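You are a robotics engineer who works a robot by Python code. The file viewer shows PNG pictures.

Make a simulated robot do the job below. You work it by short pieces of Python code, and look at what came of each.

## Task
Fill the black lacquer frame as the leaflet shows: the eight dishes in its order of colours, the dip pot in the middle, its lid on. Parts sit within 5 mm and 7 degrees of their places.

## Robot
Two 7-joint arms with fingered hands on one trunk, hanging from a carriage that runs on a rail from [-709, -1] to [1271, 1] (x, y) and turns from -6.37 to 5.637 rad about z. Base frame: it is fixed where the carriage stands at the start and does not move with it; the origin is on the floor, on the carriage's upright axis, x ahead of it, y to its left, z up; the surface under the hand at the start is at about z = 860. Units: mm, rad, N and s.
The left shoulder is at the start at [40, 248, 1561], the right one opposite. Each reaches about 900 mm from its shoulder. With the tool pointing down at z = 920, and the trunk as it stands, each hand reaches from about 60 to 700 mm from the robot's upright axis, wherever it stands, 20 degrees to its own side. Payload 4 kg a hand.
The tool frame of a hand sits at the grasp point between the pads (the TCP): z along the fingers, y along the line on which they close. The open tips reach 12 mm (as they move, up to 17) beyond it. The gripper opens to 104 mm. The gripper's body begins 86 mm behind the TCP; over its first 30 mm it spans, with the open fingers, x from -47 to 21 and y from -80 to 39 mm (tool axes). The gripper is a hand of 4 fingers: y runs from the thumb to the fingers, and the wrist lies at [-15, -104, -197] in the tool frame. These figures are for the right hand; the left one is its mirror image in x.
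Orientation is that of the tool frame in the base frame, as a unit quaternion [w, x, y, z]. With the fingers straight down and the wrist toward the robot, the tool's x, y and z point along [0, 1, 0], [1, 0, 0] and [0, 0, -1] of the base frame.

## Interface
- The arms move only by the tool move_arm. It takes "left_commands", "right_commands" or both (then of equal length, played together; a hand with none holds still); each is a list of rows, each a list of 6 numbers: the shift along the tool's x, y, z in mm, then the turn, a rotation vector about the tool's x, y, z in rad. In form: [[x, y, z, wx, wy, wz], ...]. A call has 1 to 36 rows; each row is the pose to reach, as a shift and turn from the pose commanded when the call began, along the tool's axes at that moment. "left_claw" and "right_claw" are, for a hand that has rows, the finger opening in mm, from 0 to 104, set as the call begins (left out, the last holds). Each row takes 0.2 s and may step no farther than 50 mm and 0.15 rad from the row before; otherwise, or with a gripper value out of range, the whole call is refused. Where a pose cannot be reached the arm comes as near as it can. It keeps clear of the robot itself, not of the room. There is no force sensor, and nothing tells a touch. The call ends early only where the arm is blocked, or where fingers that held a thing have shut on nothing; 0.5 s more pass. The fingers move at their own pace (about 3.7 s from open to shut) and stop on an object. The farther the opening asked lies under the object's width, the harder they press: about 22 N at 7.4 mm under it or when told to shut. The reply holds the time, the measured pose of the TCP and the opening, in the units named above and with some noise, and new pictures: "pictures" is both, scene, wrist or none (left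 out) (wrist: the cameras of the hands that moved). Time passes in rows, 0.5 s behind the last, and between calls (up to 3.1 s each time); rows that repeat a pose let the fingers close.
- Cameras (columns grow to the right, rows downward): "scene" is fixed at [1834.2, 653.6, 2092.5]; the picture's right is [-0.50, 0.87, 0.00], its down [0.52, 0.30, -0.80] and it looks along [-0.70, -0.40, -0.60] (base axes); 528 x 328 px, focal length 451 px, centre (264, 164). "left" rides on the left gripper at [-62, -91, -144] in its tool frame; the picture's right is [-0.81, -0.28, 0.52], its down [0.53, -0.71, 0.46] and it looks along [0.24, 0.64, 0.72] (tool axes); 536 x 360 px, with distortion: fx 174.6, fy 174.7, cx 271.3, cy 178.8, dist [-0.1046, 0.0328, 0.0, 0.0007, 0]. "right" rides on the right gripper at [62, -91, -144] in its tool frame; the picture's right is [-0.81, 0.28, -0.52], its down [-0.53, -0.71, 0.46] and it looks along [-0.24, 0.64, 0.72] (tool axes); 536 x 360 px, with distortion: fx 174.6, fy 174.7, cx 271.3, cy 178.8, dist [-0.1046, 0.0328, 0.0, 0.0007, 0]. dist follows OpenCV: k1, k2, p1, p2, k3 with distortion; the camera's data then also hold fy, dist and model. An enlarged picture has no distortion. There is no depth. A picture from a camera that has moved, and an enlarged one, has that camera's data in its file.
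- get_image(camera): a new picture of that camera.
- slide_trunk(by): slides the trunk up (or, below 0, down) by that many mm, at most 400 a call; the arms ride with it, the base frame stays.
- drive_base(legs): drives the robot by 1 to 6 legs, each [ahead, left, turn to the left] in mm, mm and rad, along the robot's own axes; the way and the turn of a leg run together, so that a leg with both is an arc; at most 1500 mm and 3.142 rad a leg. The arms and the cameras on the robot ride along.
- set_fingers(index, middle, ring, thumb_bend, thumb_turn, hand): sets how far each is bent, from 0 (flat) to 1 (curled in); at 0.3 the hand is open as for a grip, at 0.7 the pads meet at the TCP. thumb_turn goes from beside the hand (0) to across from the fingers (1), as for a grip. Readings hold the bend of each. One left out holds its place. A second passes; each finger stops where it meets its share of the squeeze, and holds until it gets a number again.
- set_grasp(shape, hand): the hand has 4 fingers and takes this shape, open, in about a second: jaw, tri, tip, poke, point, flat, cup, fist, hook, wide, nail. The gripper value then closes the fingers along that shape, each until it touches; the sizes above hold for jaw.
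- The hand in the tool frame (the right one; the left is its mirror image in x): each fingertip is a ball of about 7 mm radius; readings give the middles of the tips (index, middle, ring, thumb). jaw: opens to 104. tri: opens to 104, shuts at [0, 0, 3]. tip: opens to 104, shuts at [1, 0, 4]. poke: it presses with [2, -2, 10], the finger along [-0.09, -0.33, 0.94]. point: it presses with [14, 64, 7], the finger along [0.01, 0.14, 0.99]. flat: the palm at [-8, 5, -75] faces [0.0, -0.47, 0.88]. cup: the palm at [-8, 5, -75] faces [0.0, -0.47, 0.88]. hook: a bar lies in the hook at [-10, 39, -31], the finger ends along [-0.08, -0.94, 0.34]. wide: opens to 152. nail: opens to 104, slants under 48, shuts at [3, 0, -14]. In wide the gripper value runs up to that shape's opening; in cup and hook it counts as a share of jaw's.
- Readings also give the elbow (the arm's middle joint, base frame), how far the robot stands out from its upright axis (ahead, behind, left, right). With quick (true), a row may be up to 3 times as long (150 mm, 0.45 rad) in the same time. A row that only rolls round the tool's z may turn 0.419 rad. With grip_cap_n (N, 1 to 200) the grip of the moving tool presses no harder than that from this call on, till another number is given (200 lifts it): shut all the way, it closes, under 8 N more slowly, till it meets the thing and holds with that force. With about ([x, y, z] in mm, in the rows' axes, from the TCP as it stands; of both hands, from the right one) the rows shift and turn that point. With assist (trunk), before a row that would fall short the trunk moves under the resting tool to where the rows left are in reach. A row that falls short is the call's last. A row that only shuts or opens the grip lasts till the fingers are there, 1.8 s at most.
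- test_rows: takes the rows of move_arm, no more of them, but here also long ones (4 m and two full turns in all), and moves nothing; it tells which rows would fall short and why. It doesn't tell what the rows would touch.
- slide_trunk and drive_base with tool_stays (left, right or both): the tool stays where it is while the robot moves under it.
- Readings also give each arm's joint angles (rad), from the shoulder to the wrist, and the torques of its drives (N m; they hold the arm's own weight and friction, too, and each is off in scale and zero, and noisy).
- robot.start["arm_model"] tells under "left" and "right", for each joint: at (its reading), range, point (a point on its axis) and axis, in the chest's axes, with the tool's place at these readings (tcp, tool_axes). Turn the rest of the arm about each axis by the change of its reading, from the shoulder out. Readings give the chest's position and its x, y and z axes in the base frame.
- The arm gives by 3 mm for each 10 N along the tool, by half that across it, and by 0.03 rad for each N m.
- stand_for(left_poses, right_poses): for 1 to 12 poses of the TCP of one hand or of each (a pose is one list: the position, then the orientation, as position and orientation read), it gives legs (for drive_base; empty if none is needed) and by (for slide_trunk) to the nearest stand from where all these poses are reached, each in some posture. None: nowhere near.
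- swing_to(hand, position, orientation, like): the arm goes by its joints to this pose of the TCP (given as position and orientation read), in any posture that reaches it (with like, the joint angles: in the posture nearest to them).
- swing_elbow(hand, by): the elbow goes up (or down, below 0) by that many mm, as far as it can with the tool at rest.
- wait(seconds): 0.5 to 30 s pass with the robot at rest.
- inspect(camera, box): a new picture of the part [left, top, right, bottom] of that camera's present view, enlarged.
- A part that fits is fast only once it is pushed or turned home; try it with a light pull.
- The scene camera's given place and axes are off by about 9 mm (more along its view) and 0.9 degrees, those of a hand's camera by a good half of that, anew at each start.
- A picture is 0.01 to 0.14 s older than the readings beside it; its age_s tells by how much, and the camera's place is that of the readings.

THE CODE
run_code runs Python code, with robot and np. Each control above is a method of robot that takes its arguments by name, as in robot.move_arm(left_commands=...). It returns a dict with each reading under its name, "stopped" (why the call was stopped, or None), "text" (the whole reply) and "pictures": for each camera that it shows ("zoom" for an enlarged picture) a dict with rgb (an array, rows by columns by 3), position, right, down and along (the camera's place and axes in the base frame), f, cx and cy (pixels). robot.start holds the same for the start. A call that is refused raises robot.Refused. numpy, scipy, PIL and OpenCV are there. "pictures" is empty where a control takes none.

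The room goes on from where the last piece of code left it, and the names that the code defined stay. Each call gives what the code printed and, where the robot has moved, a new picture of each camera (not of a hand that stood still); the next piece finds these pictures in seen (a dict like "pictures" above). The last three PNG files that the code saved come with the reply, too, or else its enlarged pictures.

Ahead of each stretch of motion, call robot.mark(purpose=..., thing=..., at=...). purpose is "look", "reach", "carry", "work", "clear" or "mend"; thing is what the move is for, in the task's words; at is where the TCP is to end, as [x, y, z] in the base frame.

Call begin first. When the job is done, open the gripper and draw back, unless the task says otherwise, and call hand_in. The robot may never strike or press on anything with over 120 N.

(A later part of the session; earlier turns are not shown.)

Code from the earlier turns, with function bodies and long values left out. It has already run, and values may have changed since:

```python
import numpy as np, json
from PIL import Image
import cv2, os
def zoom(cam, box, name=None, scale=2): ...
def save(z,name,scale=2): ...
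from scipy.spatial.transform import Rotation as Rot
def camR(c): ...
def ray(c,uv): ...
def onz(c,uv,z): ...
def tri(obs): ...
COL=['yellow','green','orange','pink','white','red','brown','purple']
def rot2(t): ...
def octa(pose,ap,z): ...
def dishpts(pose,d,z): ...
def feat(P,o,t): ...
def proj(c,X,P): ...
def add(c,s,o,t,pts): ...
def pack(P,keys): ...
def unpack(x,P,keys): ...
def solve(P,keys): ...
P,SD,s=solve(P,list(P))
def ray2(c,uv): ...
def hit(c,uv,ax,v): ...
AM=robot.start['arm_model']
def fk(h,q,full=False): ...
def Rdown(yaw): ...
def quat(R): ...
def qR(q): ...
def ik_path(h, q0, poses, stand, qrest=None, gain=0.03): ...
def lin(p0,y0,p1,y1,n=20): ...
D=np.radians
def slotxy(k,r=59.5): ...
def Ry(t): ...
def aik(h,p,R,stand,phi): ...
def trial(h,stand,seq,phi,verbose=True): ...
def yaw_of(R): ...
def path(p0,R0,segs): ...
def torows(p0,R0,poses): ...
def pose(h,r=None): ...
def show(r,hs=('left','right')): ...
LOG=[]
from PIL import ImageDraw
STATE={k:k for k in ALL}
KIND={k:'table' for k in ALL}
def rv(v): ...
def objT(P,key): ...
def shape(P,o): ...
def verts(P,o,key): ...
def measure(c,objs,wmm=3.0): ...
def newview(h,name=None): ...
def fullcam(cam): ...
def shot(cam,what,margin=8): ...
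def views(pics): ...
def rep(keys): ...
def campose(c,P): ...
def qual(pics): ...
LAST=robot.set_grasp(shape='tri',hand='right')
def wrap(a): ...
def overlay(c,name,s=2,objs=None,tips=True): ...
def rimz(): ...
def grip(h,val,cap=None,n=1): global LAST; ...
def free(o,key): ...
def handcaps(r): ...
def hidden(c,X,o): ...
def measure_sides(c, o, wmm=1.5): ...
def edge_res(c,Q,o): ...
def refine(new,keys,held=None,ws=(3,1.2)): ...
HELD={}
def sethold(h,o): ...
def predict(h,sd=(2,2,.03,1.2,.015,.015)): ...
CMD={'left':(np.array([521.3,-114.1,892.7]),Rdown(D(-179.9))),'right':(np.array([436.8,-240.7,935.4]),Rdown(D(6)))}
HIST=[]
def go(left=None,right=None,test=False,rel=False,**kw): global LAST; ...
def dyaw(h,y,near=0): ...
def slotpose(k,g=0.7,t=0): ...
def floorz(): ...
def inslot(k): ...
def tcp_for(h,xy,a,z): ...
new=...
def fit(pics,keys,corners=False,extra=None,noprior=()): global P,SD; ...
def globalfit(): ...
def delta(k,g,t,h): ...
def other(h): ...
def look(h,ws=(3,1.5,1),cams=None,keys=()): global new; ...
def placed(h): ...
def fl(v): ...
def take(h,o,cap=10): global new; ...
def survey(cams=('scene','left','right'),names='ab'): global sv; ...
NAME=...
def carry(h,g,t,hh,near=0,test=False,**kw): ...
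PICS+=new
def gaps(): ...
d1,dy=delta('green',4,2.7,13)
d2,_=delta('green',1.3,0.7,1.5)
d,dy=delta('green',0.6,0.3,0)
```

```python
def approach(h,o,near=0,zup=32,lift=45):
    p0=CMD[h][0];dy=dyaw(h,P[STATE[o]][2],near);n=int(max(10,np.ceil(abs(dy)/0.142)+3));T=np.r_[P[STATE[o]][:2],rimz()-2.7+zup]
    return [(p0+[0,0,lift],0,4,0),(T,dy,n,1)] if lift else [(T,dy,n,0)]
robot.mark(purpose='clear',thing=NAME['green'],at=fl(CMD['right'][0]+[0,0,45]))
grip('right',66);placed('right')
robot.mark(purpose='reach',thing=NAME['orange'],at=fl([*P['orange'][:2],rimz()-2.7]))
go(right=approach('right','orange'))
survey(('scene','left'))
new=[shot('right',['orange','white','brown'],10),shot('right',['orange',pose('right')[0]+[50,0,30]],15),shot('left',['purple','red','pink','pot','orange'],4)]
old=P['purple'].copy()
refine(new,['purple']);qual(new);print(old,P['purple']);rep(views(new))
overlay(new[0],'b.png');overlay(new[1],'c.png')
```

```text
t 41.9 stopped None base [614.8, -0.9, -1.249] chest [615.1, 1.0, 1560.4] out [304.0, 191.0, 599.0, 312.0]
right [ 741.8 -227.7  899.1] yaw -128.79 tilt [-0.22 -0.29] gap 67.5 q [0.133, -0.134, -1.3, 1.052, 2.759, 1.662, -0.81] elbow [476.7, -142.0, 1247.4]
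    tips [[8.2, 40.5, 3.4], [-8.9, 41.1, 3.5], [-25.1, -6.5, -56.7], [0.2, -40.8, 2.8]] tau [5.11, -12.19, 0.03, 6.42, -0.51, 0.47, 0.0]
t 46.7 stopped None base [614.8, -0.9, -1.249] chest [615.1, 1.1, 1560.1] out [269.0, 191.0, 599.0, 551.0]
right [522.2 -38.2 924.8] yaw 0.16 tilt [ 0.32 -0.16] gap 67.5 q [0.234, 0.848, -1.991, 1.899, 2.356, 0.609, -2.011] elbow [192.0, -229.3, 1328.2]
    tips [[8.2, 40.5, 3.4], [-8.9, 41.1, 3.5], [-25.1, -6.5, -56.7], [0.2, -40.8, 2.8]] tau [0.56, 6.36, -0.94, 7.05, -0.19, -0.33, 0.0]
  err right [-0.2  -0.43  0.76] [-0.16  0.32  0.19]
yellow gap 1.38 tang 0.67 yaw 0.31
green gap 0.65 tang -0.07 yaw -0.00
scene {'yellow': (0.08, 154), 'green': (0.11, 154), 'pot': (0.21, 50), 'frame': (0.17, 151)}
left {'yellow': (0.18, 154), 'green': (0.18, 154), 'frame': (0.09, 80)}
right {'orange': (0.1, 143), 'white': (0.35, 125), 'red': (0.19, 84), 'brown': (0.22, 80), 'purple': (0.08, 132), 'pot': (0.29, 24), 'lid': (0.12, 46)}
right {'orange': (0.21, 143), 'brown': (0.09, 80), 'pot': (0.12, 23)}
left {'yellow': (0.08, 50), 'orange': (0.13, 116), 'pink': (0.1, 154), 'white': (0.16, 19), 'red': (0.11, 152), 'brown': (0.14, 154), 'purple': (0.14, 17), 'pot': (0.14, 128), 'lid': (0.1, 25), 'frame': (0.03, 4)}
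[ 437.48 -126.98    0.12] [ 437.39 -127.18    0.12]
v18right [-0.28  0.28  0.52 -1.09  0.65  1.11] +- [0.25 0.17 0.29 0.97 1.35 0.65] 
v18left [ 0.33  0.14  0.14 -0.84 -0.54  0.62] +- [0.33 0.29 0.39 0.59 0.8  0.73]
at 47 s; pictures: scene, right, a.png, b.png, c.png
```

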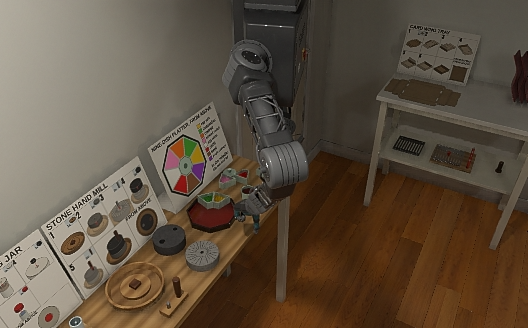

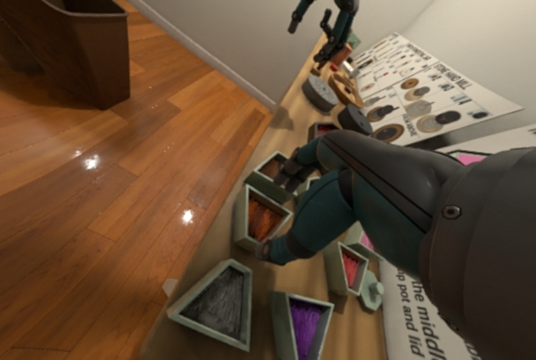

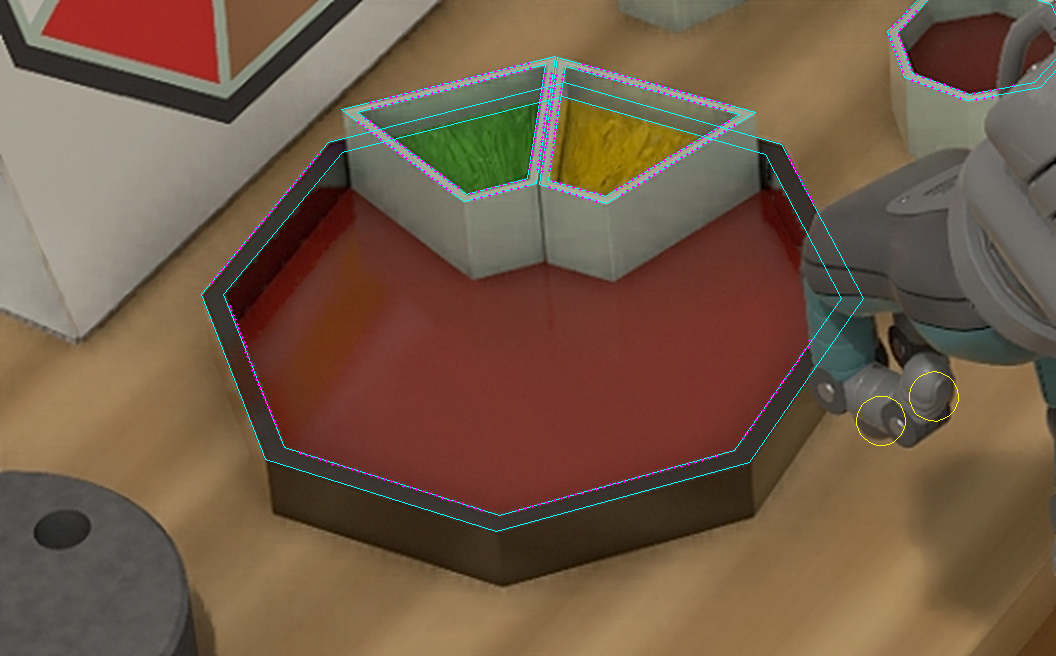

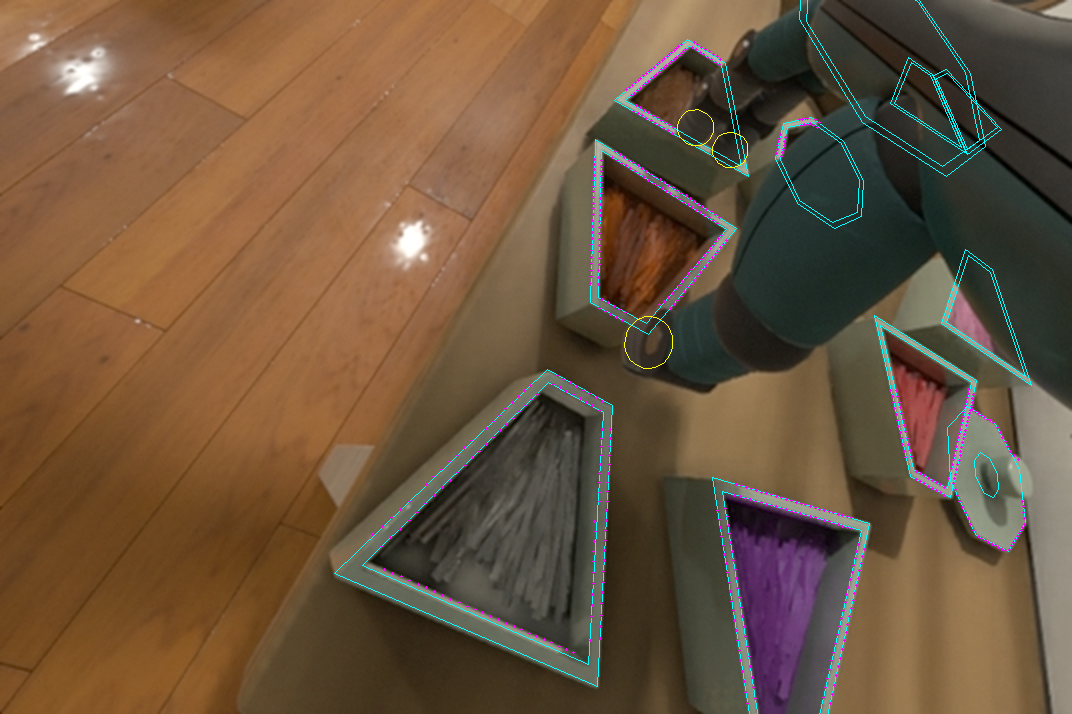

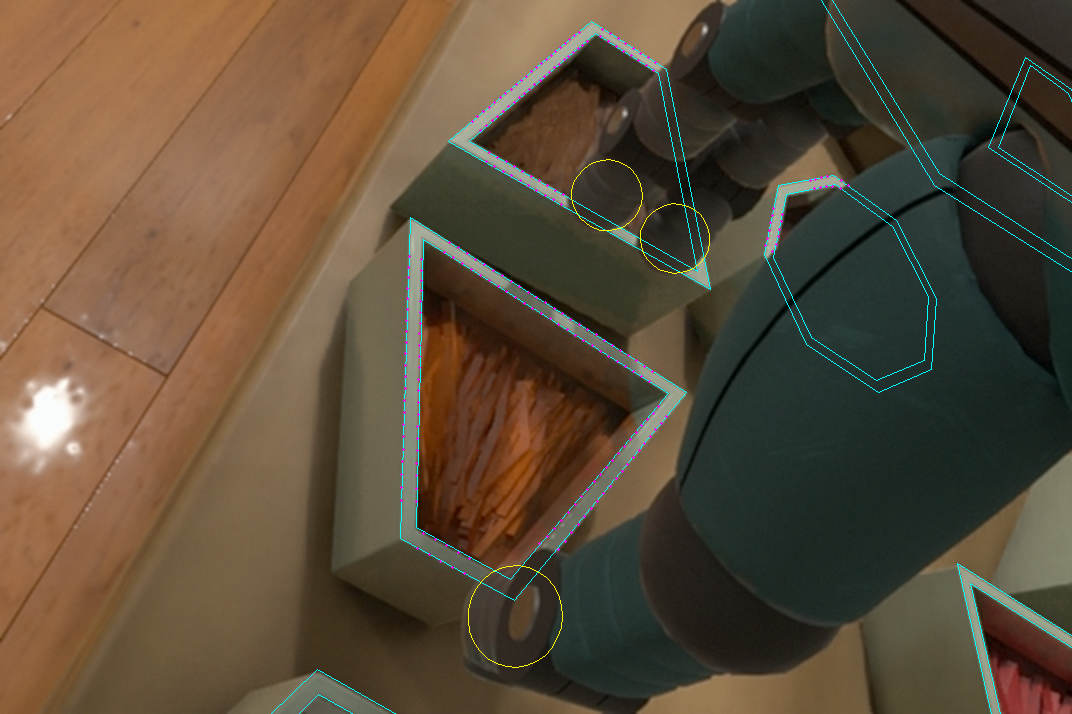

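```python
def sideview(c,h,x,name):
    p,R=pose(h,c['read']);ys=np.arange(-75,75,.125);zs=np.arange(-55,25,.125);Y,Z=np.meshgrid(ys,zs)
    u=proj(c,p+np.c_[np.full(Y.size,x),Y.ravel(),Z.ravel()]@R.T,P).reshape(*Y.shape,2).astype(np.float32)-.5
    im=Image.fromarray(np.clip(255*(cv2.remap(c['rgb'],u[...,0],u[...,1],cv2.INTER_CUBIC)/255.)**.7,0,255).astype(np.uint8));d=ImageDraw.Draw(im)
    for y in range(-70,75,10): d.line([((y+75)*8,0),((y+75)*8,640)],fill=(0,200,255));d.text(((y+75)*8+2,2),str(y))
    for z in range(-50,25,10): d.line([(0,(z+55)*8),(1200,(z+55)*8)],fill=(0,200,255));d.text((2,(z+55)*8+2),str(z))
    for t in np.array(c['read'][h+'_fingertips'])[[0,3]]: d.ellipse([(t[1]+68)*8,(t[2]+48)*8,(t[1]+82)*8,(t[2]+62)*8],outline=(255,255,0))
    im.save(name)
p,R=pose('left');c=shot('right',[p+R@[0,70,15],p+R@[0,-70,15],p+R@[0,70,-55],p+R@[0,-70,-55]],3);sideview(c,'left',-5,'a.png')
p,R=pose('right')
for uv,x in (((615,118),15.5),((694,40),16.5),((525,612),8)):
    o,d=ray2(new[1],np.array(uv)/2);o=R.T@(o-p);d=R.T@d;print(o+d*(x-o[0])/d[0])
for o in ('orange','brown','white'): print(o,verts(P,o,o)[0])
```

```text
[15.5  51.14 -5.02]
[ 16.5   51.08 -31.66]
[  8.   -46.61 -16.47]
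orange [[493.3  -25.64 894.74]
 [493.29 -49.87 894.74]
 [551.49 -73.95 894.74]
 [551.52  -1.61 894.74]]
brown [[636.07 -44.47 894.74]
 [633.96 -20.33 894.74]
 [573.88  -1.43 894.74]
 [580.17 -73.49 894.74]]
white [[467.94 -45.36 894.74]
 [469.19 -21.17 894.74]
 [412.3    5.87 894.74]
 [408.56 -66.37 894.74]]
at 47 s; pictures: a.png
```

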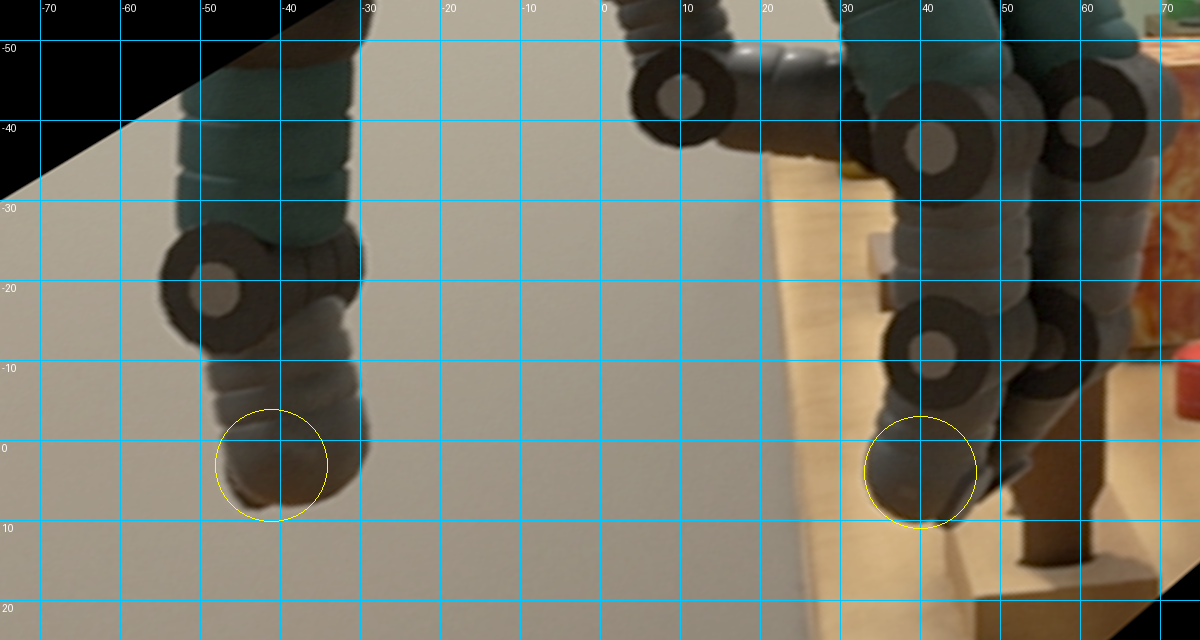

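```python
def descend(h,o,off=(0,0,0),tol=2.6):
    tgt=np.r_[P[STATE[o]][:2],rimz()-2.7]+off
    go(**{h:[(tgt,dyaw(h,P[STATE[o]][2]),5,0)]});assert np.abs(pose(h)[0]-tgt).max()<tol
descend('right','orange')
take('right','orange')
assert 48<LAST['right_finger_gap']<57
carry('right',6,7,21)
look('right',(4,1.5,1));gaps()
```

```text
t 48.1 stopped None base [614.8, -0.9, -1.249] chest [615.0, 1.0, 1560.1] out [269.0, 191.0, 599.0, 539.0]
right [522.1 -38.4 892.2] yaw 0.16 tilt [ 0.24 -0.08] gap 67.2 q [0.201, 0.796, -1.96, 1.772, 2.285, 0.557, -1.923] elbow [203.6, -221.1, 1314.3]
    tips [[8.2, 40.5, 3.4], [-8.9, 41.1, 3.5], [-25.1, -6.5, -56.7], [0.2, -40.8, 2.8]] tau [-0.48, 7.51, -0.58, 5.66, -0.3, -0.35, 0.02]
  err right [-0.3  -0.63  0.16] [-0.08  0.24  0.19]
t 49.7 stopped None base [614.8, -0.9, -1.249] chest [615.1, 1.0, 1560.1] out [270.0, 191.0, 599.0, 538.0]
right [522.  -38.7 891.8] yaw -0.00 tilt [ 0.32 -0.16] gap 52.0 q [0.201, 0.794, -1.962, 1.772, 2.288, 0.559, -1.925] elbow [204.2, -215.7, 1315.7]
    tips [[8.7, 33.4, 3.8], [-8.7, 33.2, 4.1], [-24.6, -7.1, -61.7], [0.2, -35.3, 3.1]] tau [-0.78, 6.09, -0.85, 6.23, -0.3, -0.44, 0.02]
right {'orange': (0.14, 168), 'white': (0.54, 20), 'red': (0.16, 14), 'brown': (0.1, 62)}
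shift [-2.24  0.26 -0.01  0.05 -0.    0.  ]
in hand [ 1.28 -1.67 30.26] dyaw -0.58 tilt [-0.08  0.1 ]
turn -82.9338202413595 14 [ 793.07 -236.21  920.62]
t 54.3 stopped None base [614.8, -0.9, -1.249] chest [615.1, 1.0, 1559.9] out [346.0, 191.0, 599.0, 310.0]
right [ 792.9 -236.6  920.1] yaw -82.66 tilt [0. 0.] gap 52.5 q [0.103, 0.002, -1.319, 1.281, 2.576, 1.309, -1.475] elbow [432.1, -146.2, 1239.7]
    tips [[8.7, 33.4, 3.8], [-9.2, 33.1, 3.8], [-24.3, -4.6, -66.4], [0.0, -36.3, 3.0]] tau [4.32, -10.7, -0.06, 7.35, -0.71, -0.11, 0.01]
  err right [-0.17 -0.39 -0.52] [0.  0.  0.3]
orange_21 [ 792.89 -235.97   -1.45  889.54   -0.01   -0.02] +- [0.12 0.17 0.   0.17 0.   0.  ] yaw -82.93
v21right [-0.74  0.27 -0.14 -0.84  0.26 -1.42] +- [0.26 0.34 0.17 1.63 1.2  1.12] 
v21left [ 0.21 -0.17  0.12 -0.75 -0.67  0.11] +- [0.58 0.35 0.6  1.2  1.41 1.32] 
right {'green': (0.28, 44), 'orange': (0.12, 171), 'frame': (0.09, 32)}
right {'yellow': (0.13, 154), 'green': (0.23, 42), 'orange': (0.13, 171), 'pink': (0.13, 16), 'frame': (0.13, 89)}
scene {'yellow': (0.18, 152), 'green': (0.36, 52), 'orange': (0.09, 213), 'pot': (0.23, 27), 'frame': (0.22, 124)}
left {'yellow': (0.18, 152), 'green': (0.17, 119), 'orange': (0.27, 85), 'frame': (0.2, 58)}
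orange gap 4.58 tang 5.59 yaw 0.60 above floor 20.18 tilt [ 0.91 -0.54]
in hand [ 0.07 -0.62 30.56] dyaw -0.27 tilt [-0.44 -0.97]
gaps ['yellow|green 0.8 0.6', 'green|orange 5.2 5.9']
at 54 s; pictures: scene, right, a.png, b.png, c.png
```

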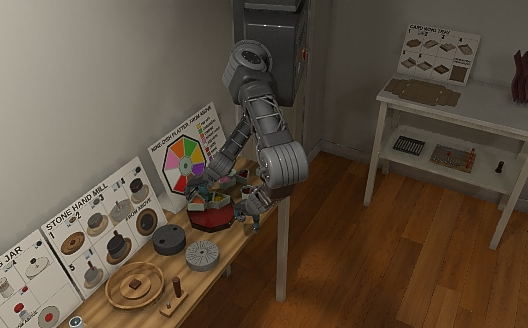

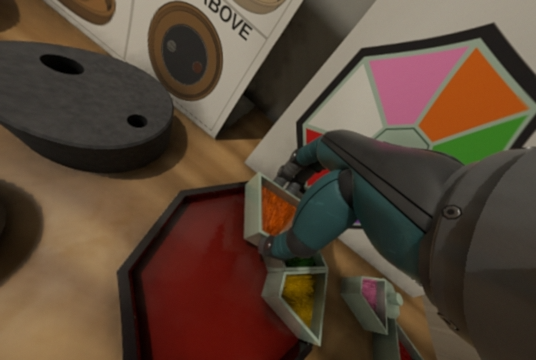

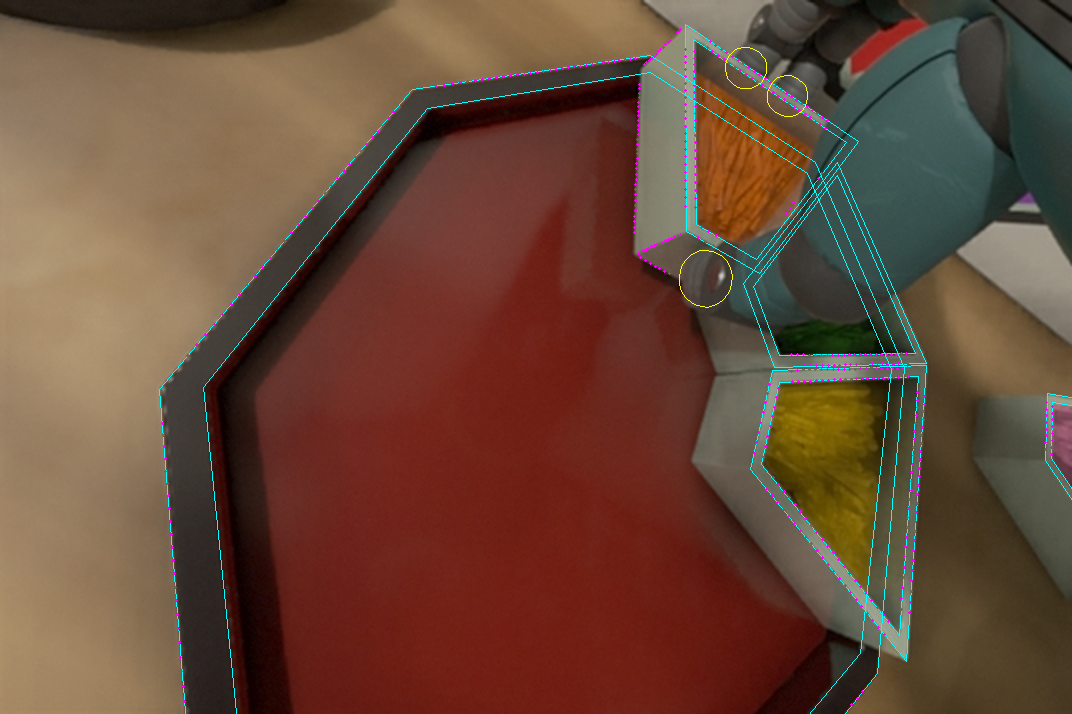

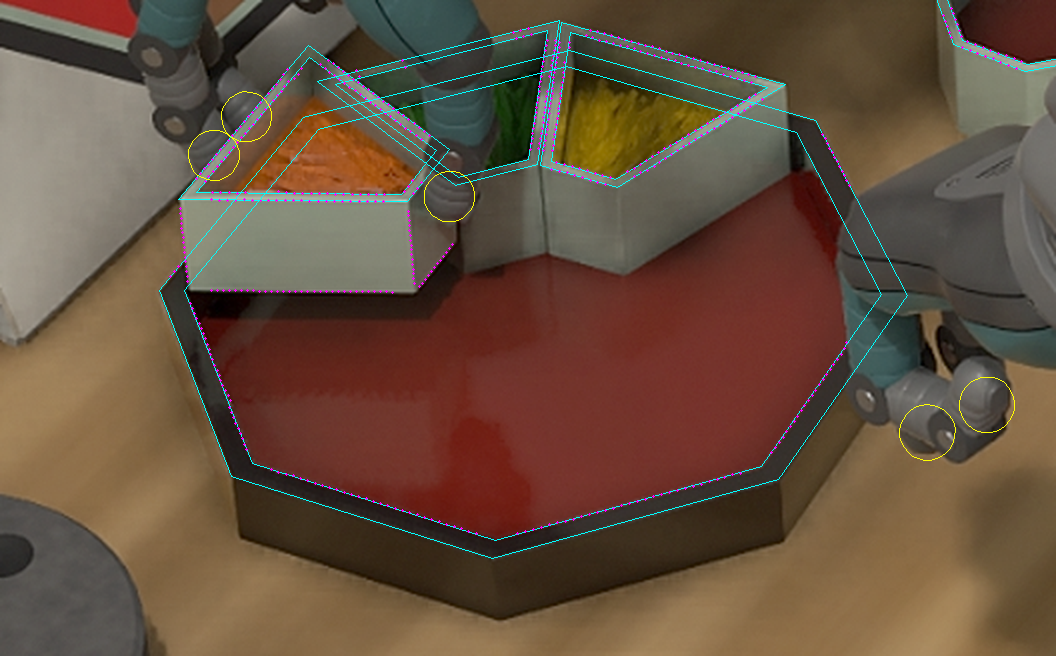

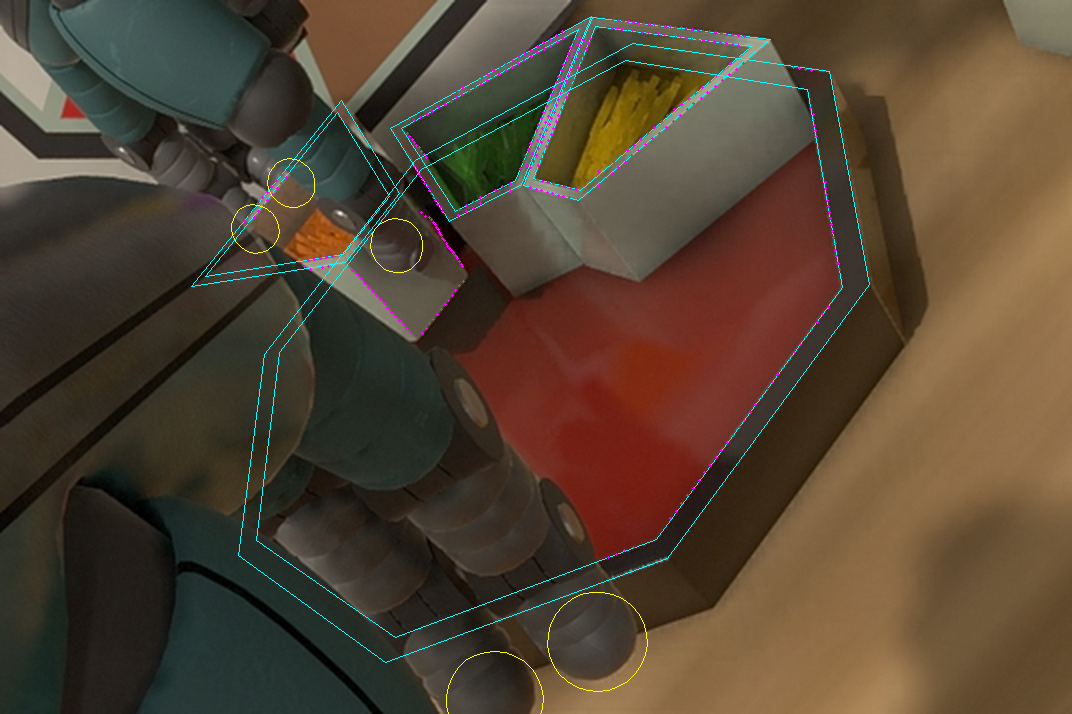

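```python
d1,dy=delta('orange',3.8,2.3,15);d2,_=delta('orange',0.8,0.0,0.3)
go(right=[(d1,dy*0.8,3,0),(d2,0,4,1.5)],rel=True)
look('right');gaps()
```

```text
t 55.9 stopped None base [614.8, -0.9, -1.249] chest [615.1, 1.0, 1559.8] out [349.0, 191.0, 599.0, 310.0]
right [ 788.8 -240.4  900.7] yaw -83.23 tilt [0. 0.] gap 52.1 q [0.105, -0.01, -1.312, 1.208, 2.566, 1.26, -1.44] elbow [437.6, -142.7, 1236.8]
    tips [[8.7, 33.4, 3.8], [-9.2, 33.1, 3.8], [-24.3, -4.6, -66.4], [0.0, -36.3, 3.0]] tau [4.65, -9.69, 0.24, 7.8, -0.63, 0.0, -0.01]
  err right [ 0.86  0.19 -0.04] [0.   0.   0.21]
orange_22 [ 788.26 -240.39   -1.46  870.17   -0.     -0.  ] +- [0.12 0.18 0.   0.17 0.   0.  ] yaw -83.77
v22right [-1.37  0.42 -0.45  0.2   1.48 -1.49] +- [0.3  0.32 0.17 1.62 1.49 1.14] 
v22left [ 0.19  0.02  0.15 -0.68 -0.33  0.71] +- [0.59 0.35 0.61 1.18 1.45 1.34] 
right {'green': (0.32, 44), 'orange': (0.17, 172), 'frame': (0.09, 32)}
right {'yellow': (0.12, 152), 'green': (0.29, 44), 'orange': (0.15, 172), 'frame': (0.14, 81)}
scene {'yellow': (0.19, 152), 'green': (0.37, 70), 'orange': (0.11, 216), 'pot': (0.23, 27), 'frame': (0.21, 123)}
left {'yellow': (0.21, 153), 'green': (0.22, 105), 'orange': (0.23, 74), 'frame': (0.19, 59)}
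orange gap 0.71 tang 0.49 yaw -0.24 above floor 0.81 tilt [ 0.04 -0.13]
in hand [-0.54 -0.07 30.53] dyaw -0.54 tilt [-0.12 -0.06]
gaps ['yellow|green 0.8 0.6', 'green|orange 2.2 2.1']
at 56 s; pictures: scene, right, a.png, b.png, c.png
```

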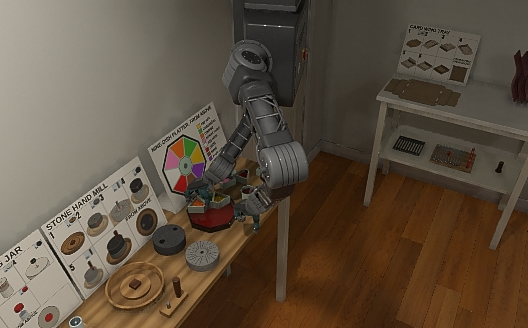

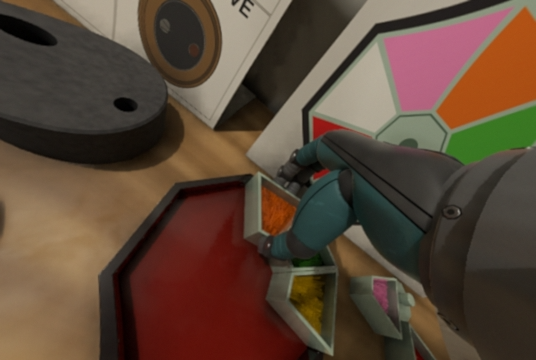

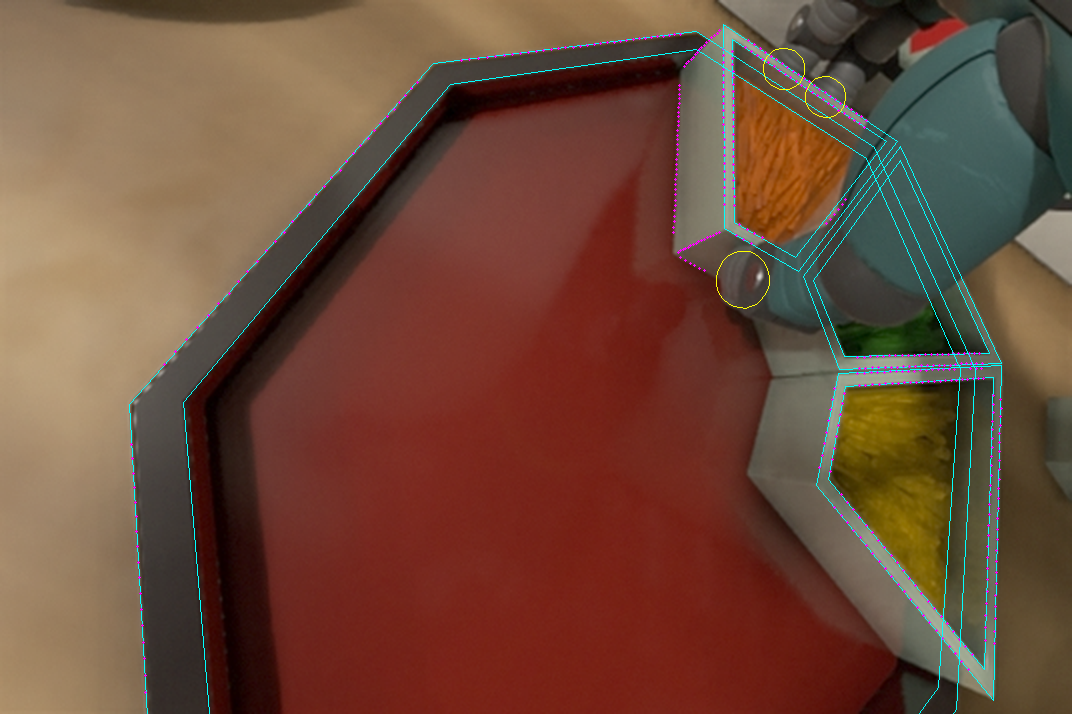

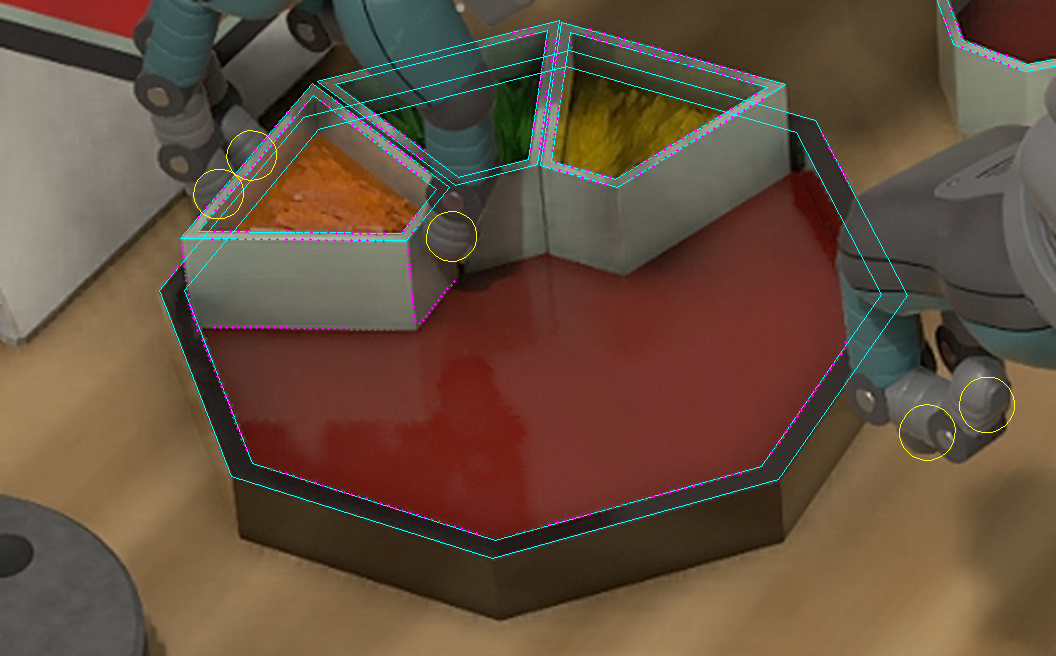

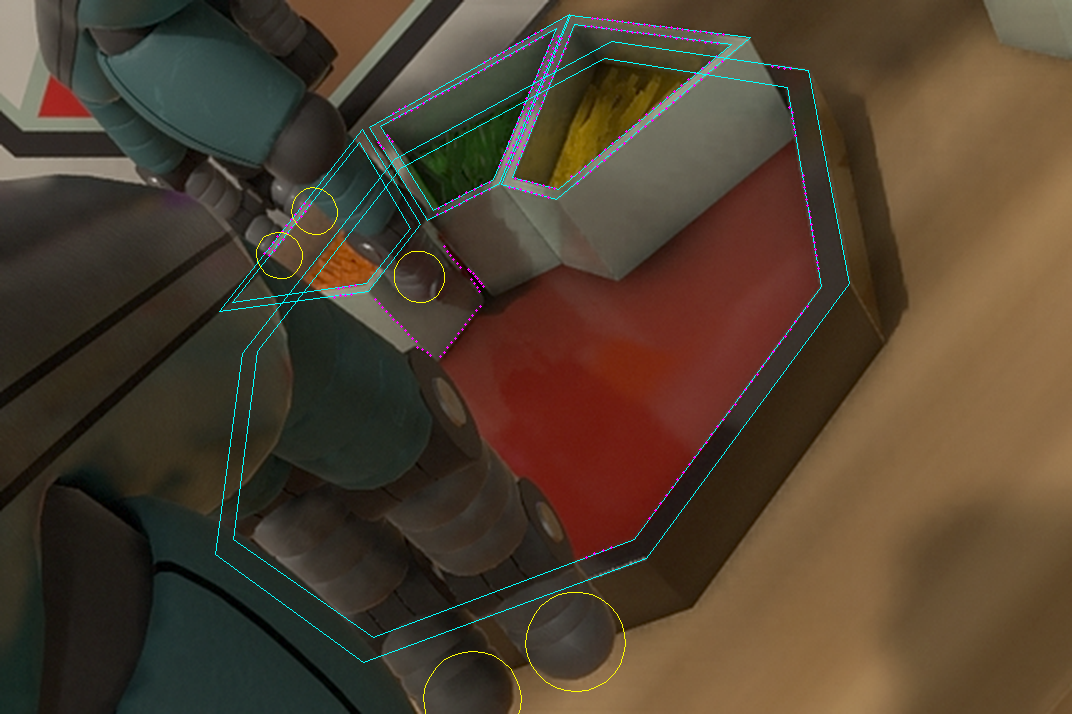

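```python
STAND=(615.1,-1.249,-0.9)
def sim(h,q0,poses,W=np.ones(7),gain=0.,rest=None,lam=1e-4,lim=(0.0,0.2),sub=2):
    cx,hd,dz=STAND;Rc=Rot.from_euler('z',hd).as_matrix();pc=np.array([cx,1,1561+dz]);rg=np.array(AM[h]['range']);q=np.array(q0,float);out=[]
    for p,R in poses:
        pl=Rc.T@(p-pc);Rl=Rc.T@R
        for it in range(sub+1):
            x,T,pts,axs=fk(h,q,True)
            e=np.r_[(pl-x)/300,Rot.from_matrix(Rl@T.T).as_rotvec()]/max(1,sub-it)
            J=np.r_[np.cross(axs,x-pts).T/300,axs.T]
            Ji=(W[:,None]*J.T)@np.linalg.inv((J*W)@J.T+lam*np.eye(6));dq=Ji@e
            if it<sub:
                g=lim[0]*(np.clip(rg[:,0]+lim[1]-q,0,None)-np.clip(q-rg[:,1]+lim[1],0,None))
                if rest is not None: g=g+gain*(rest-q)
                dq+=(np.eye(7)-Ji@J)@g
            q=np.clip(q+dq,rg[:,0],rg[:,1])
        out.append((q.copy(),Rc@pts[3]+pc))
    return out
def hposes(e):
    p,R=e[6];return [(p+R@np.array(r[:3]),R@Rot.from_rotvec(r[3:]).as_matrix()) for r in e[5]]
for e in HIST:
    if len(e[5])<8: continue
    h=e[0];print(h,'true',np.array(e[2][h+'_joint angles']),e[2][h+'_elbow'])
    for gain in (0,0.02,0.06):
        o=sim(h,e[1][h+'_joint angles'],hposes(e),gain=gain,rest=np.array(AM[h]['at']));print('    ',gain,o[-1][0],o[-1][1].round())
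```

```text
left true [ 0.24  0.64 -1.32  1.67  1.01 -0.67 -0.99] [1047.8, 25.0, 1290.4]
     0 [ 0.23  0.64 -1.31  1.67  1.01 -0.67 -0.99] [1046.   26. 1291.]
     0.02 [ 0.21  0.63 -1.28  1.67  1.   -0.69 -1.01] [1043.   32. 1288.]
     0.06 [ 0.15  0.61 -1.21  1.67  0.99 -0.73 -1.05] [1035.   42. 1283.]
left true [-1.16  1.01 -0.41  2.08 -1.2  -0.27  1.45] [1066.5, 274.1, 1460.1]
     0 [-1.15  0.73 -0.15  2.1  -0.06 -0.08  0.11] [ 998.  309. 1433.]
     0.02 [-1.15  0.73 -0.16  2.1  -0.11 -0.08  0.15] [ 999.  309. 1433.]
     0.06 [-1.15  0.74 -0.16  2.1  -0.21 -0.08  0.26] [1002.  308. 1434.]
right true [ 0.14 -0.12 -1.32  1.13  2.77  1.72 -0.84] [470.2, -144.7, 1245.3]
     0 [-0.31 -0.4  -0.61  1.14 -1.21 -1.37  1.96] [ 507.   -8. 1275.]
     0.02 [-0.29 -0.4  -0.65  1.14 -1.17 -1.39  1.97] [ 509.  -13. 1274.]
     0.06 [-0.25 -0.35 -0.73  1.14 -1.08 -1.45  2.  ] [ 500.  -27. 1266.]
right true [ 0.23  0.85 -1.99  1.9   2.36  0.61 -2.01] [192.0, -229.3, 1328.2]
     0 [ 0.5   0.73 -2.32  1.9   2.33  0.75 -1.77] [ 237. -278. 1324.]
     0.02 [-0.2   0.9  -1.47  1.9   2.49  0.43 -2.4 ] [ 156. -149. 1338.]
     0.06 [-0.19  0.9  -1.49  1.9   2.48  0.43 -2.39] [ 157. -152. 1337.]
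right true [ 0.1   0.   -1.32  1.28  2.58  1.31 -1.48] [432.1, -146.2, 1239.7]
     0 [ 0.14  0.01 -1.37  1.28  2.62  1.33 -1.44] [ 435. -157. 1240.]
     0.02 [-0.23 -0.18 -0.86  1.28  2.17  1.07 -1.74] [ 451.  -40. 1249.]
     0.06 [-0.49 -0.4  -0.44  1.3   1.76  0.73 -1.94] [ 487.   37. 1288.]
at 56 s; pictures: none, as the robot has not moved
```

```python
def simseq(h,wps,q=None,gain=0.003):
    q=np.array(LAST[h+'_joint angles']) if q is None else q;p,R=CMD[h];y=yaw_of(R)
    for name,pos,dy in wps:
        ps=path(p,Rdown(y),[(pos,D(dy),int(max(10,abs(D(dy))/.142+3)),0)]);o=sim(h,q,ps,gain=gain,rest=np.array(AM[h]['at']));q=o[-1][0];p=np.array(pos,float);y+=D(dy)
        E=np.array([a[1] for a in o]);print(name.ljust(12),int(np.degrees(y)),q,'elbow',E[-1].round(),'min y',E[:,1].min().round())
S=lambda k:(*slotpose(k)[0],940)
for park in ((420,-200,950),):
    simseq('right',[('park',park,83),('red',(522,-193,930),0),('red slot',S('red'),51),('purple',(437,-127,930),-44),('purple slot',S('purple'),134),('lid',(521,-267,930),-141)])
simseq('left',[('pink',(598,-247,930),-69),('pink slot',S('pink'),142),('white',(440,-31,930),-144),('white slot',S('white'),189),('park',(900,40,980),-118),('brown',(606,-35,930),-63),('brown slot',S('brown'),-88)])
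```

```text
park         0 [ 0.19  1.27 -1.59  1.95  2.4   0.1  -2.04] elbow [ 114. -232. 1436.] min y -234.0
red          0 [ 0.53  0.98 -1.94  1.9   2.7   0.33 -2.16] elbow [ 181. -284. 1378.] min y -284.0
red slot     50 [ 1.19 -0.32 -2.57  1.31  2.83 -0.1  -1.66] elbow [ 591. -335. 1424.] min y -389.0
purple       6 [ 0.81  0.96 -2.52  1.92  2.03  0.48 -1.51] elbow [ 190. -318. 1404.] min y -396.0
purple slot  140 [ 1.07 -0.4  -2.52  1.09  2.1  -1.09 -2.33] elbow [ 605. -302. 1398.] min y -414.0
lid          0 [ 1.11  0.75 -2.55  1.82  2.24  0.38 -1.28] elbow [ 260. -382. 1427.] min y -407.0
pink         -181 [ 0.82  0.21 -1.99  1.42  1.24 -0.44 -0.65] elbow [ 972. -161. 1329.] min y -161.0
pink slot    -38 [-0.44  0.23 -0.64  1.78 -0.76 -1.18  1.49] elbow [ 881.  166. 1259.] min y -157.0
white        -183 [ 0.25  0.06 -1.89  1.45  0.32 -0.68 -0.16] elbow [ 876.  -28. 1242.] min y -28.0
white slot   6 [-0.51 -0.07 -0.45  1.71 -0.91 -1.48  1.93] elbow [ 787.  156. 1265.] min y -23.0
park         -112 [-1.02  1.24 -0.59  2.05 -1.37 -0.4   1.81] elbow [1120.  223. 1474.] min y 160.0
brown        -175 [ 0.33  0.54 -1.87  1.81  0.22 -0.56 -0.07] elbow [1026.    4. 1280.] min y 4.0
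brown slot   -263 [ 1.17  0.18 -2.48  1.63  1.8  -0.83 -2.06] elbow [ 993. -219. 1413.] min y -219.0
at 56 s; pictures: none, as the robot has not moved
```

```python
def fkw(h,q):
    cx,hd,dz=STAND;Rc=Rot.from_euler('z',hd).as_matrix();pc=np.array([cx,1,1561+dz]);x,T,pts,_=fk(h,q,True);return Rc@x+pc,Rc@T,pts@Rc.T+pc
p,R=CMD['right']
def jpath(h,q0,q1):
    for t in np.linspace(0,1,9):
        x,T,pts=fkw(h,q0+(q1-q0)*t);print('   ',x.round(),'finger',(x+T@[0,55,0]).round(),'z axis',T[:,2],'wrist',pts[5].round(),'elbow',pts[3].round())
mid=np.array([690,-170,1000.])
q0=sim('right',LAST['right_joint angles'],path(p,R,[(p+[0,0,45],0,4,0),(mid,D(30),7,1)]))[-1][0];print(q0)
for park,phi in (((420,-200,965),0.6),):
    q1,e=aik('right',np.array(park,float),Rdown(0),STAND,phi);print(q1,e);jpath('right',q0,q1)
    keep=CMD['right'];CMD['right']=(np.array(park,float),Rdown(0))
    for g in (0,0.005):
        simseq('right',[('red',(522,-193,930),0),('red slot',S('red'),51),('purple',(437,-127,930),-44),('purple slot',S('purple'),134),('lid',(521,-267,930),-141)],q1,g)
    CMD['right']=keep
```

```text
[ 0.07  0.5  -1.5   1.97  2.62  1.26 -1.83]
[-0.94  0.53 -0.    2.    1.14 -0.8  -1.5 ] [ 170.34   29.57 1371.16]
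    [ 690. -170. 1000.] finger [ 723. -214. 1000.] z axis [ 0.  0. -1.] wrist [ 616.  -95. 1197.] elbow [ 279. -178. 1261.]
    [ 728. -209. 1027.] finger [ 759. -254. 1038.] z axis [ 0.23 -0.08 -0.97] wrist [ 612. -119. 1196.] elbow [ 266. -148. 1261.]
    [ 741. -247. 1053.] finger [ 771. -289. 1074.] z axis [ 0.39 -0.17 -0.9 ] wrist [ 597. -144. 1190.] elbow [ 253. -118. 1265.]
    [ 734. -274. 1070.] finger [ 764. -310. 1098.] z axis [ 0.48 -0.25 -0.84] wrist [ 571. -167. 1180.] elbow [ 240.  -89. 1273.]
    [ 710. -286. 1072.] finger [ 743. -316. 1104.] z axis [ 0.52 -0.28 -0.81] wrist [ 535. -186. 1169.] elbow [ 226.  -62. 1285.]
    [ 670. -282. 1056.] finger [ 709. -304. 1087.] z axis [ 0.5  -0.27 -0.82] wrist [ 489. -201. 1160.] elbow [ 211.  -35. 1301.]
    [ 611. -265. 1026.] finger [ 658. -280. 1051.] z axis [ 0.41 -0.21 -0.89] wrist [ 436. -210. 1154.] elbow [ 197.  -11. 1321.]
    [ 529. -236.  991.] finger [ 581. -243. 1005.] z axis [ 0.25 -0.12 -0.96] wrist [ 377. -214. 1154.] elbow [ 183.   11. 1344.]
    [ 420. -199.  965.] finger [ 475. -199.  965.] z axis [ 0.  0. -1.] wrist [ 316. -214. 1162.] elbow [ 170.   31. 1371.]
red          0 [-0.75  0.34 -0.21  1.9   0.82 -0.81 -1.34] elbow [ 237.   31. 1314.] min y 30.0
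red slot     51 [-0.08 -0.14 -0.8   1.31  0.51 -1.24 -1.49] elbow [ 454.  -92. 1241.] min y -92.0
purple       7 [-0.95  0.58 -0.2   1.92  1.1  -0.65 -1.59] elbow [ 163.   26. 1377.] min y -87.0
purple slot  141 [ 0.3  -0.13 -1.33  1.09  0.67 -1.81 -2.47] elbow [ 493. -188. 1259.] min y -188.0
lid          0 [-0.57  0.34 -0.17  1.82  0.88 -0.93 -1.34] elbow [ 249.  -15. 1285.] min y -189.0
red          0 [-0.75  0.35 -0.22  1.9   0.82 -0.8  -1.33] elbow [ 234.   28. 1314.] min y 28.0
red slot     51 [-0.06 -0.12 -0.83  1.31  0.53 -1.23 -1.47] elbow [ 452.  -97. 1240.] min y -97.0
purple       7 [-0.94  0.65 -0.25  1.92  1.11 -0.59 -1.54] elbow [ 151.    9. 1380.] min y -93.0
purple slot  141 [ 0.31 -0.13 -1.34  1.09  0.69 -1.81 -2.46] elbow [ 493. -191. 1260.] min y -191.0
lid          0 [-0.57  0.36 -0.18  1.82  0.89 -0.91 -1.33] elbow [ 246.  -17. 1286.] min y -191.0
at 56 s; pictures: none, as the robot has not moved
```

```python
PARKR=np.array([410,-200,980.])
robot.mark(purpose='clear',thing=NAME['orange'],at=fl(PARKR))
grip('right',66);placed('right')
p0=CMD['right'][0]
go(right=[(p0+[0,0,45],0,4,0),((680,-140,1000),D(35),8,1)])
q1,_=aik('right',PARKR,Rdown(0),STAND,0.65);print(q1)
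jpath('right',np.array(LAST['right_joint angles']),q1)
LAST=robot.swing_to(hand='right',position=fl(PARKR),orientation=quat(Rdown(0)),like=fl(q1));LOG.append(LAST);show(LAST,['right'])
CMD['right']=(PARKR.copy(),Rdown(0))
survey()
```

```text
t 57.1 stopped None base [614.8, -0.9, -1.249] chest [615.1, 1.0, 1559.9] out [352.0, 191.0, 599.0, 310.0]
right [ 788.7 -240.4  900.7] yaw -83.23 tilt [0. 0.] gap 66.6 q [0.105, -0.01, -1.312, 1.208, 2.566, 1.26, -1.44] elbow [437.6, -142.7, 1236.8]
    tips [[8.6, 40.8, 4.1], [-9.3, 41.0, 4.2], [-25.1, -7.4, -55.7], [0.1, -41.0, 3.8]] tau [4.52, -9.91, 0.24, 6.95, -0.57, 0.02, 0.01]
t 59.8 stopped None base [614.8, -0.9, -1.249] chest [615.1, 1.0, 1560.6] out [270.0, 191.0, 599.0, 444.0]
right [ 679.4 -139.7  999.8] yaw -48.42 tilt [ 0.23 -0.28] gap 66.6 q [0.07, 0.522, -1.574, 1.988, 2.59, 1.246, -1.845] elbow [269.4, -177.7, 1266.4]
    tips [[8.6, 40.8, 4.1], [-9.3, 41.0, 4.2], [-25.1, -7.4, -55.7], [0.1, -41.0, 3.8]] tau [1.45, -0.94, 0.42, 7.59, -0.51, -0.19, 0.01]
  err right [-0.6  0.3 -0.2] [-0.01  0.36  0.02]
[-0.99  0.57  0.03  2.05  1.17 -0.79 -1.49]
    [ 680. -140.  999.] finger [ 717. -181.  999.] z axis [-0. -0. -1.] wrist [ 600.  -72. 1197.] elbow [ 271. -178. 1264.]
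    [ 723. -178. 1028.] finger [ 757. -220. 1039.] z axis [ 0.23 -0.06 -0.97] wrist [ 601.  -97. 1197.] elbow [ 258. -147. 1265.]
    [ 738. -218. 1055.] finger [ 770. -258. 1076.] z axis [ 0.4  -0.14 -0.91] wrist [ 588. -125. 1192.] elbow [ 244. -117. 1270.]
    [ 731. -249. 1073.] finger [ 763. -284. 1100.] z axis [ 0.49 -0.21 -0.84] wrist [ 564. -150. 1184.] elbow [ 230.  -88. 1279.]
    [ 706. -265. 1076.] finger [ 741. -294. 1107.] z axis [ 0.53 -0.25 -0.81] wrist [ 528. -173. 1174.] elbow [ 215.  -60. 1292.]
    [ 664. -266. 1062.] finger [ 705. -288. 1093.] z axis [ 0.51 -0.24 -0.83] wrist [ 482. -191. 1166.] elbow [ 200.  -34. 1310.]
    [ 604. -254. 1034.] finger [ 651. -268. 1060.] z axis [ 0.42 -0.19 -0.89] wrist [ 428. -203. 1162.] elbow [ 185.  -10. 1331.]
    [ 520. -230. 1002.] finger [ 572. -237. 1017.] z axis [ 0.25 -0.11 -0.96] wrist [ 368. -210. 1165.] elbow [ 171.   11. 1357.]
    [ 410. -199.  980.] finger [ 465. -199.  980.] z axis [ 0.  0. -1.] wrist [ 306. -214. 1177.] elbow [ 158.   29. 1386.]
t 63.2 stopped None base [614.8, -0.9, -1.249] chest [615.1, 1.0, 1559.8] out [270.0, 252.0, 599.0, 495.0]
right [ 410.  -200.1  979.1] yaw -0.08 tilt [ 0.24 -0.24] gap 66.6 q [-0.995, 0.56, 0.038, 2.049, 1.164, -0.794, -1.489] elbow [160.5, 32.0, 1382.0]
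    tips [[8.6, 40.8, 4.1], [-9.3, 41.0, 4.2], [-25.1, -7.4, -55.7], [0.1, -41.0, 3.8]] tau [-5.79, 6.11, 1.37, 6.29, 0.38, 0.1, -0.01]
yellow gap 1.39 tang 0.67 yaw 0.28
green gap 0.65 tang -0.10 yaw 0.02
orange gap 1.26 tang 0.67 yaw -0.10
scene {'yellow': (0.08, 154), 'green': (0.12, 154), 'orange': (0.14, 154), 'pot': (0.2, 51), 'frame': (0.18, 119)}
left {'yellow': (0.18, 154), 'green': (0.22, 154), 'orange': (0.12, 105), 'frame': (0.1, 59)}
right {'yellow': (0.16, 152), 'green': (0.2, 153), 'orange': (0.15, 154), 'pot': (0.09, 128), 'frame': (0.4, 197)}
at 63 s; pictures: scene, right, a.png, b.png
```

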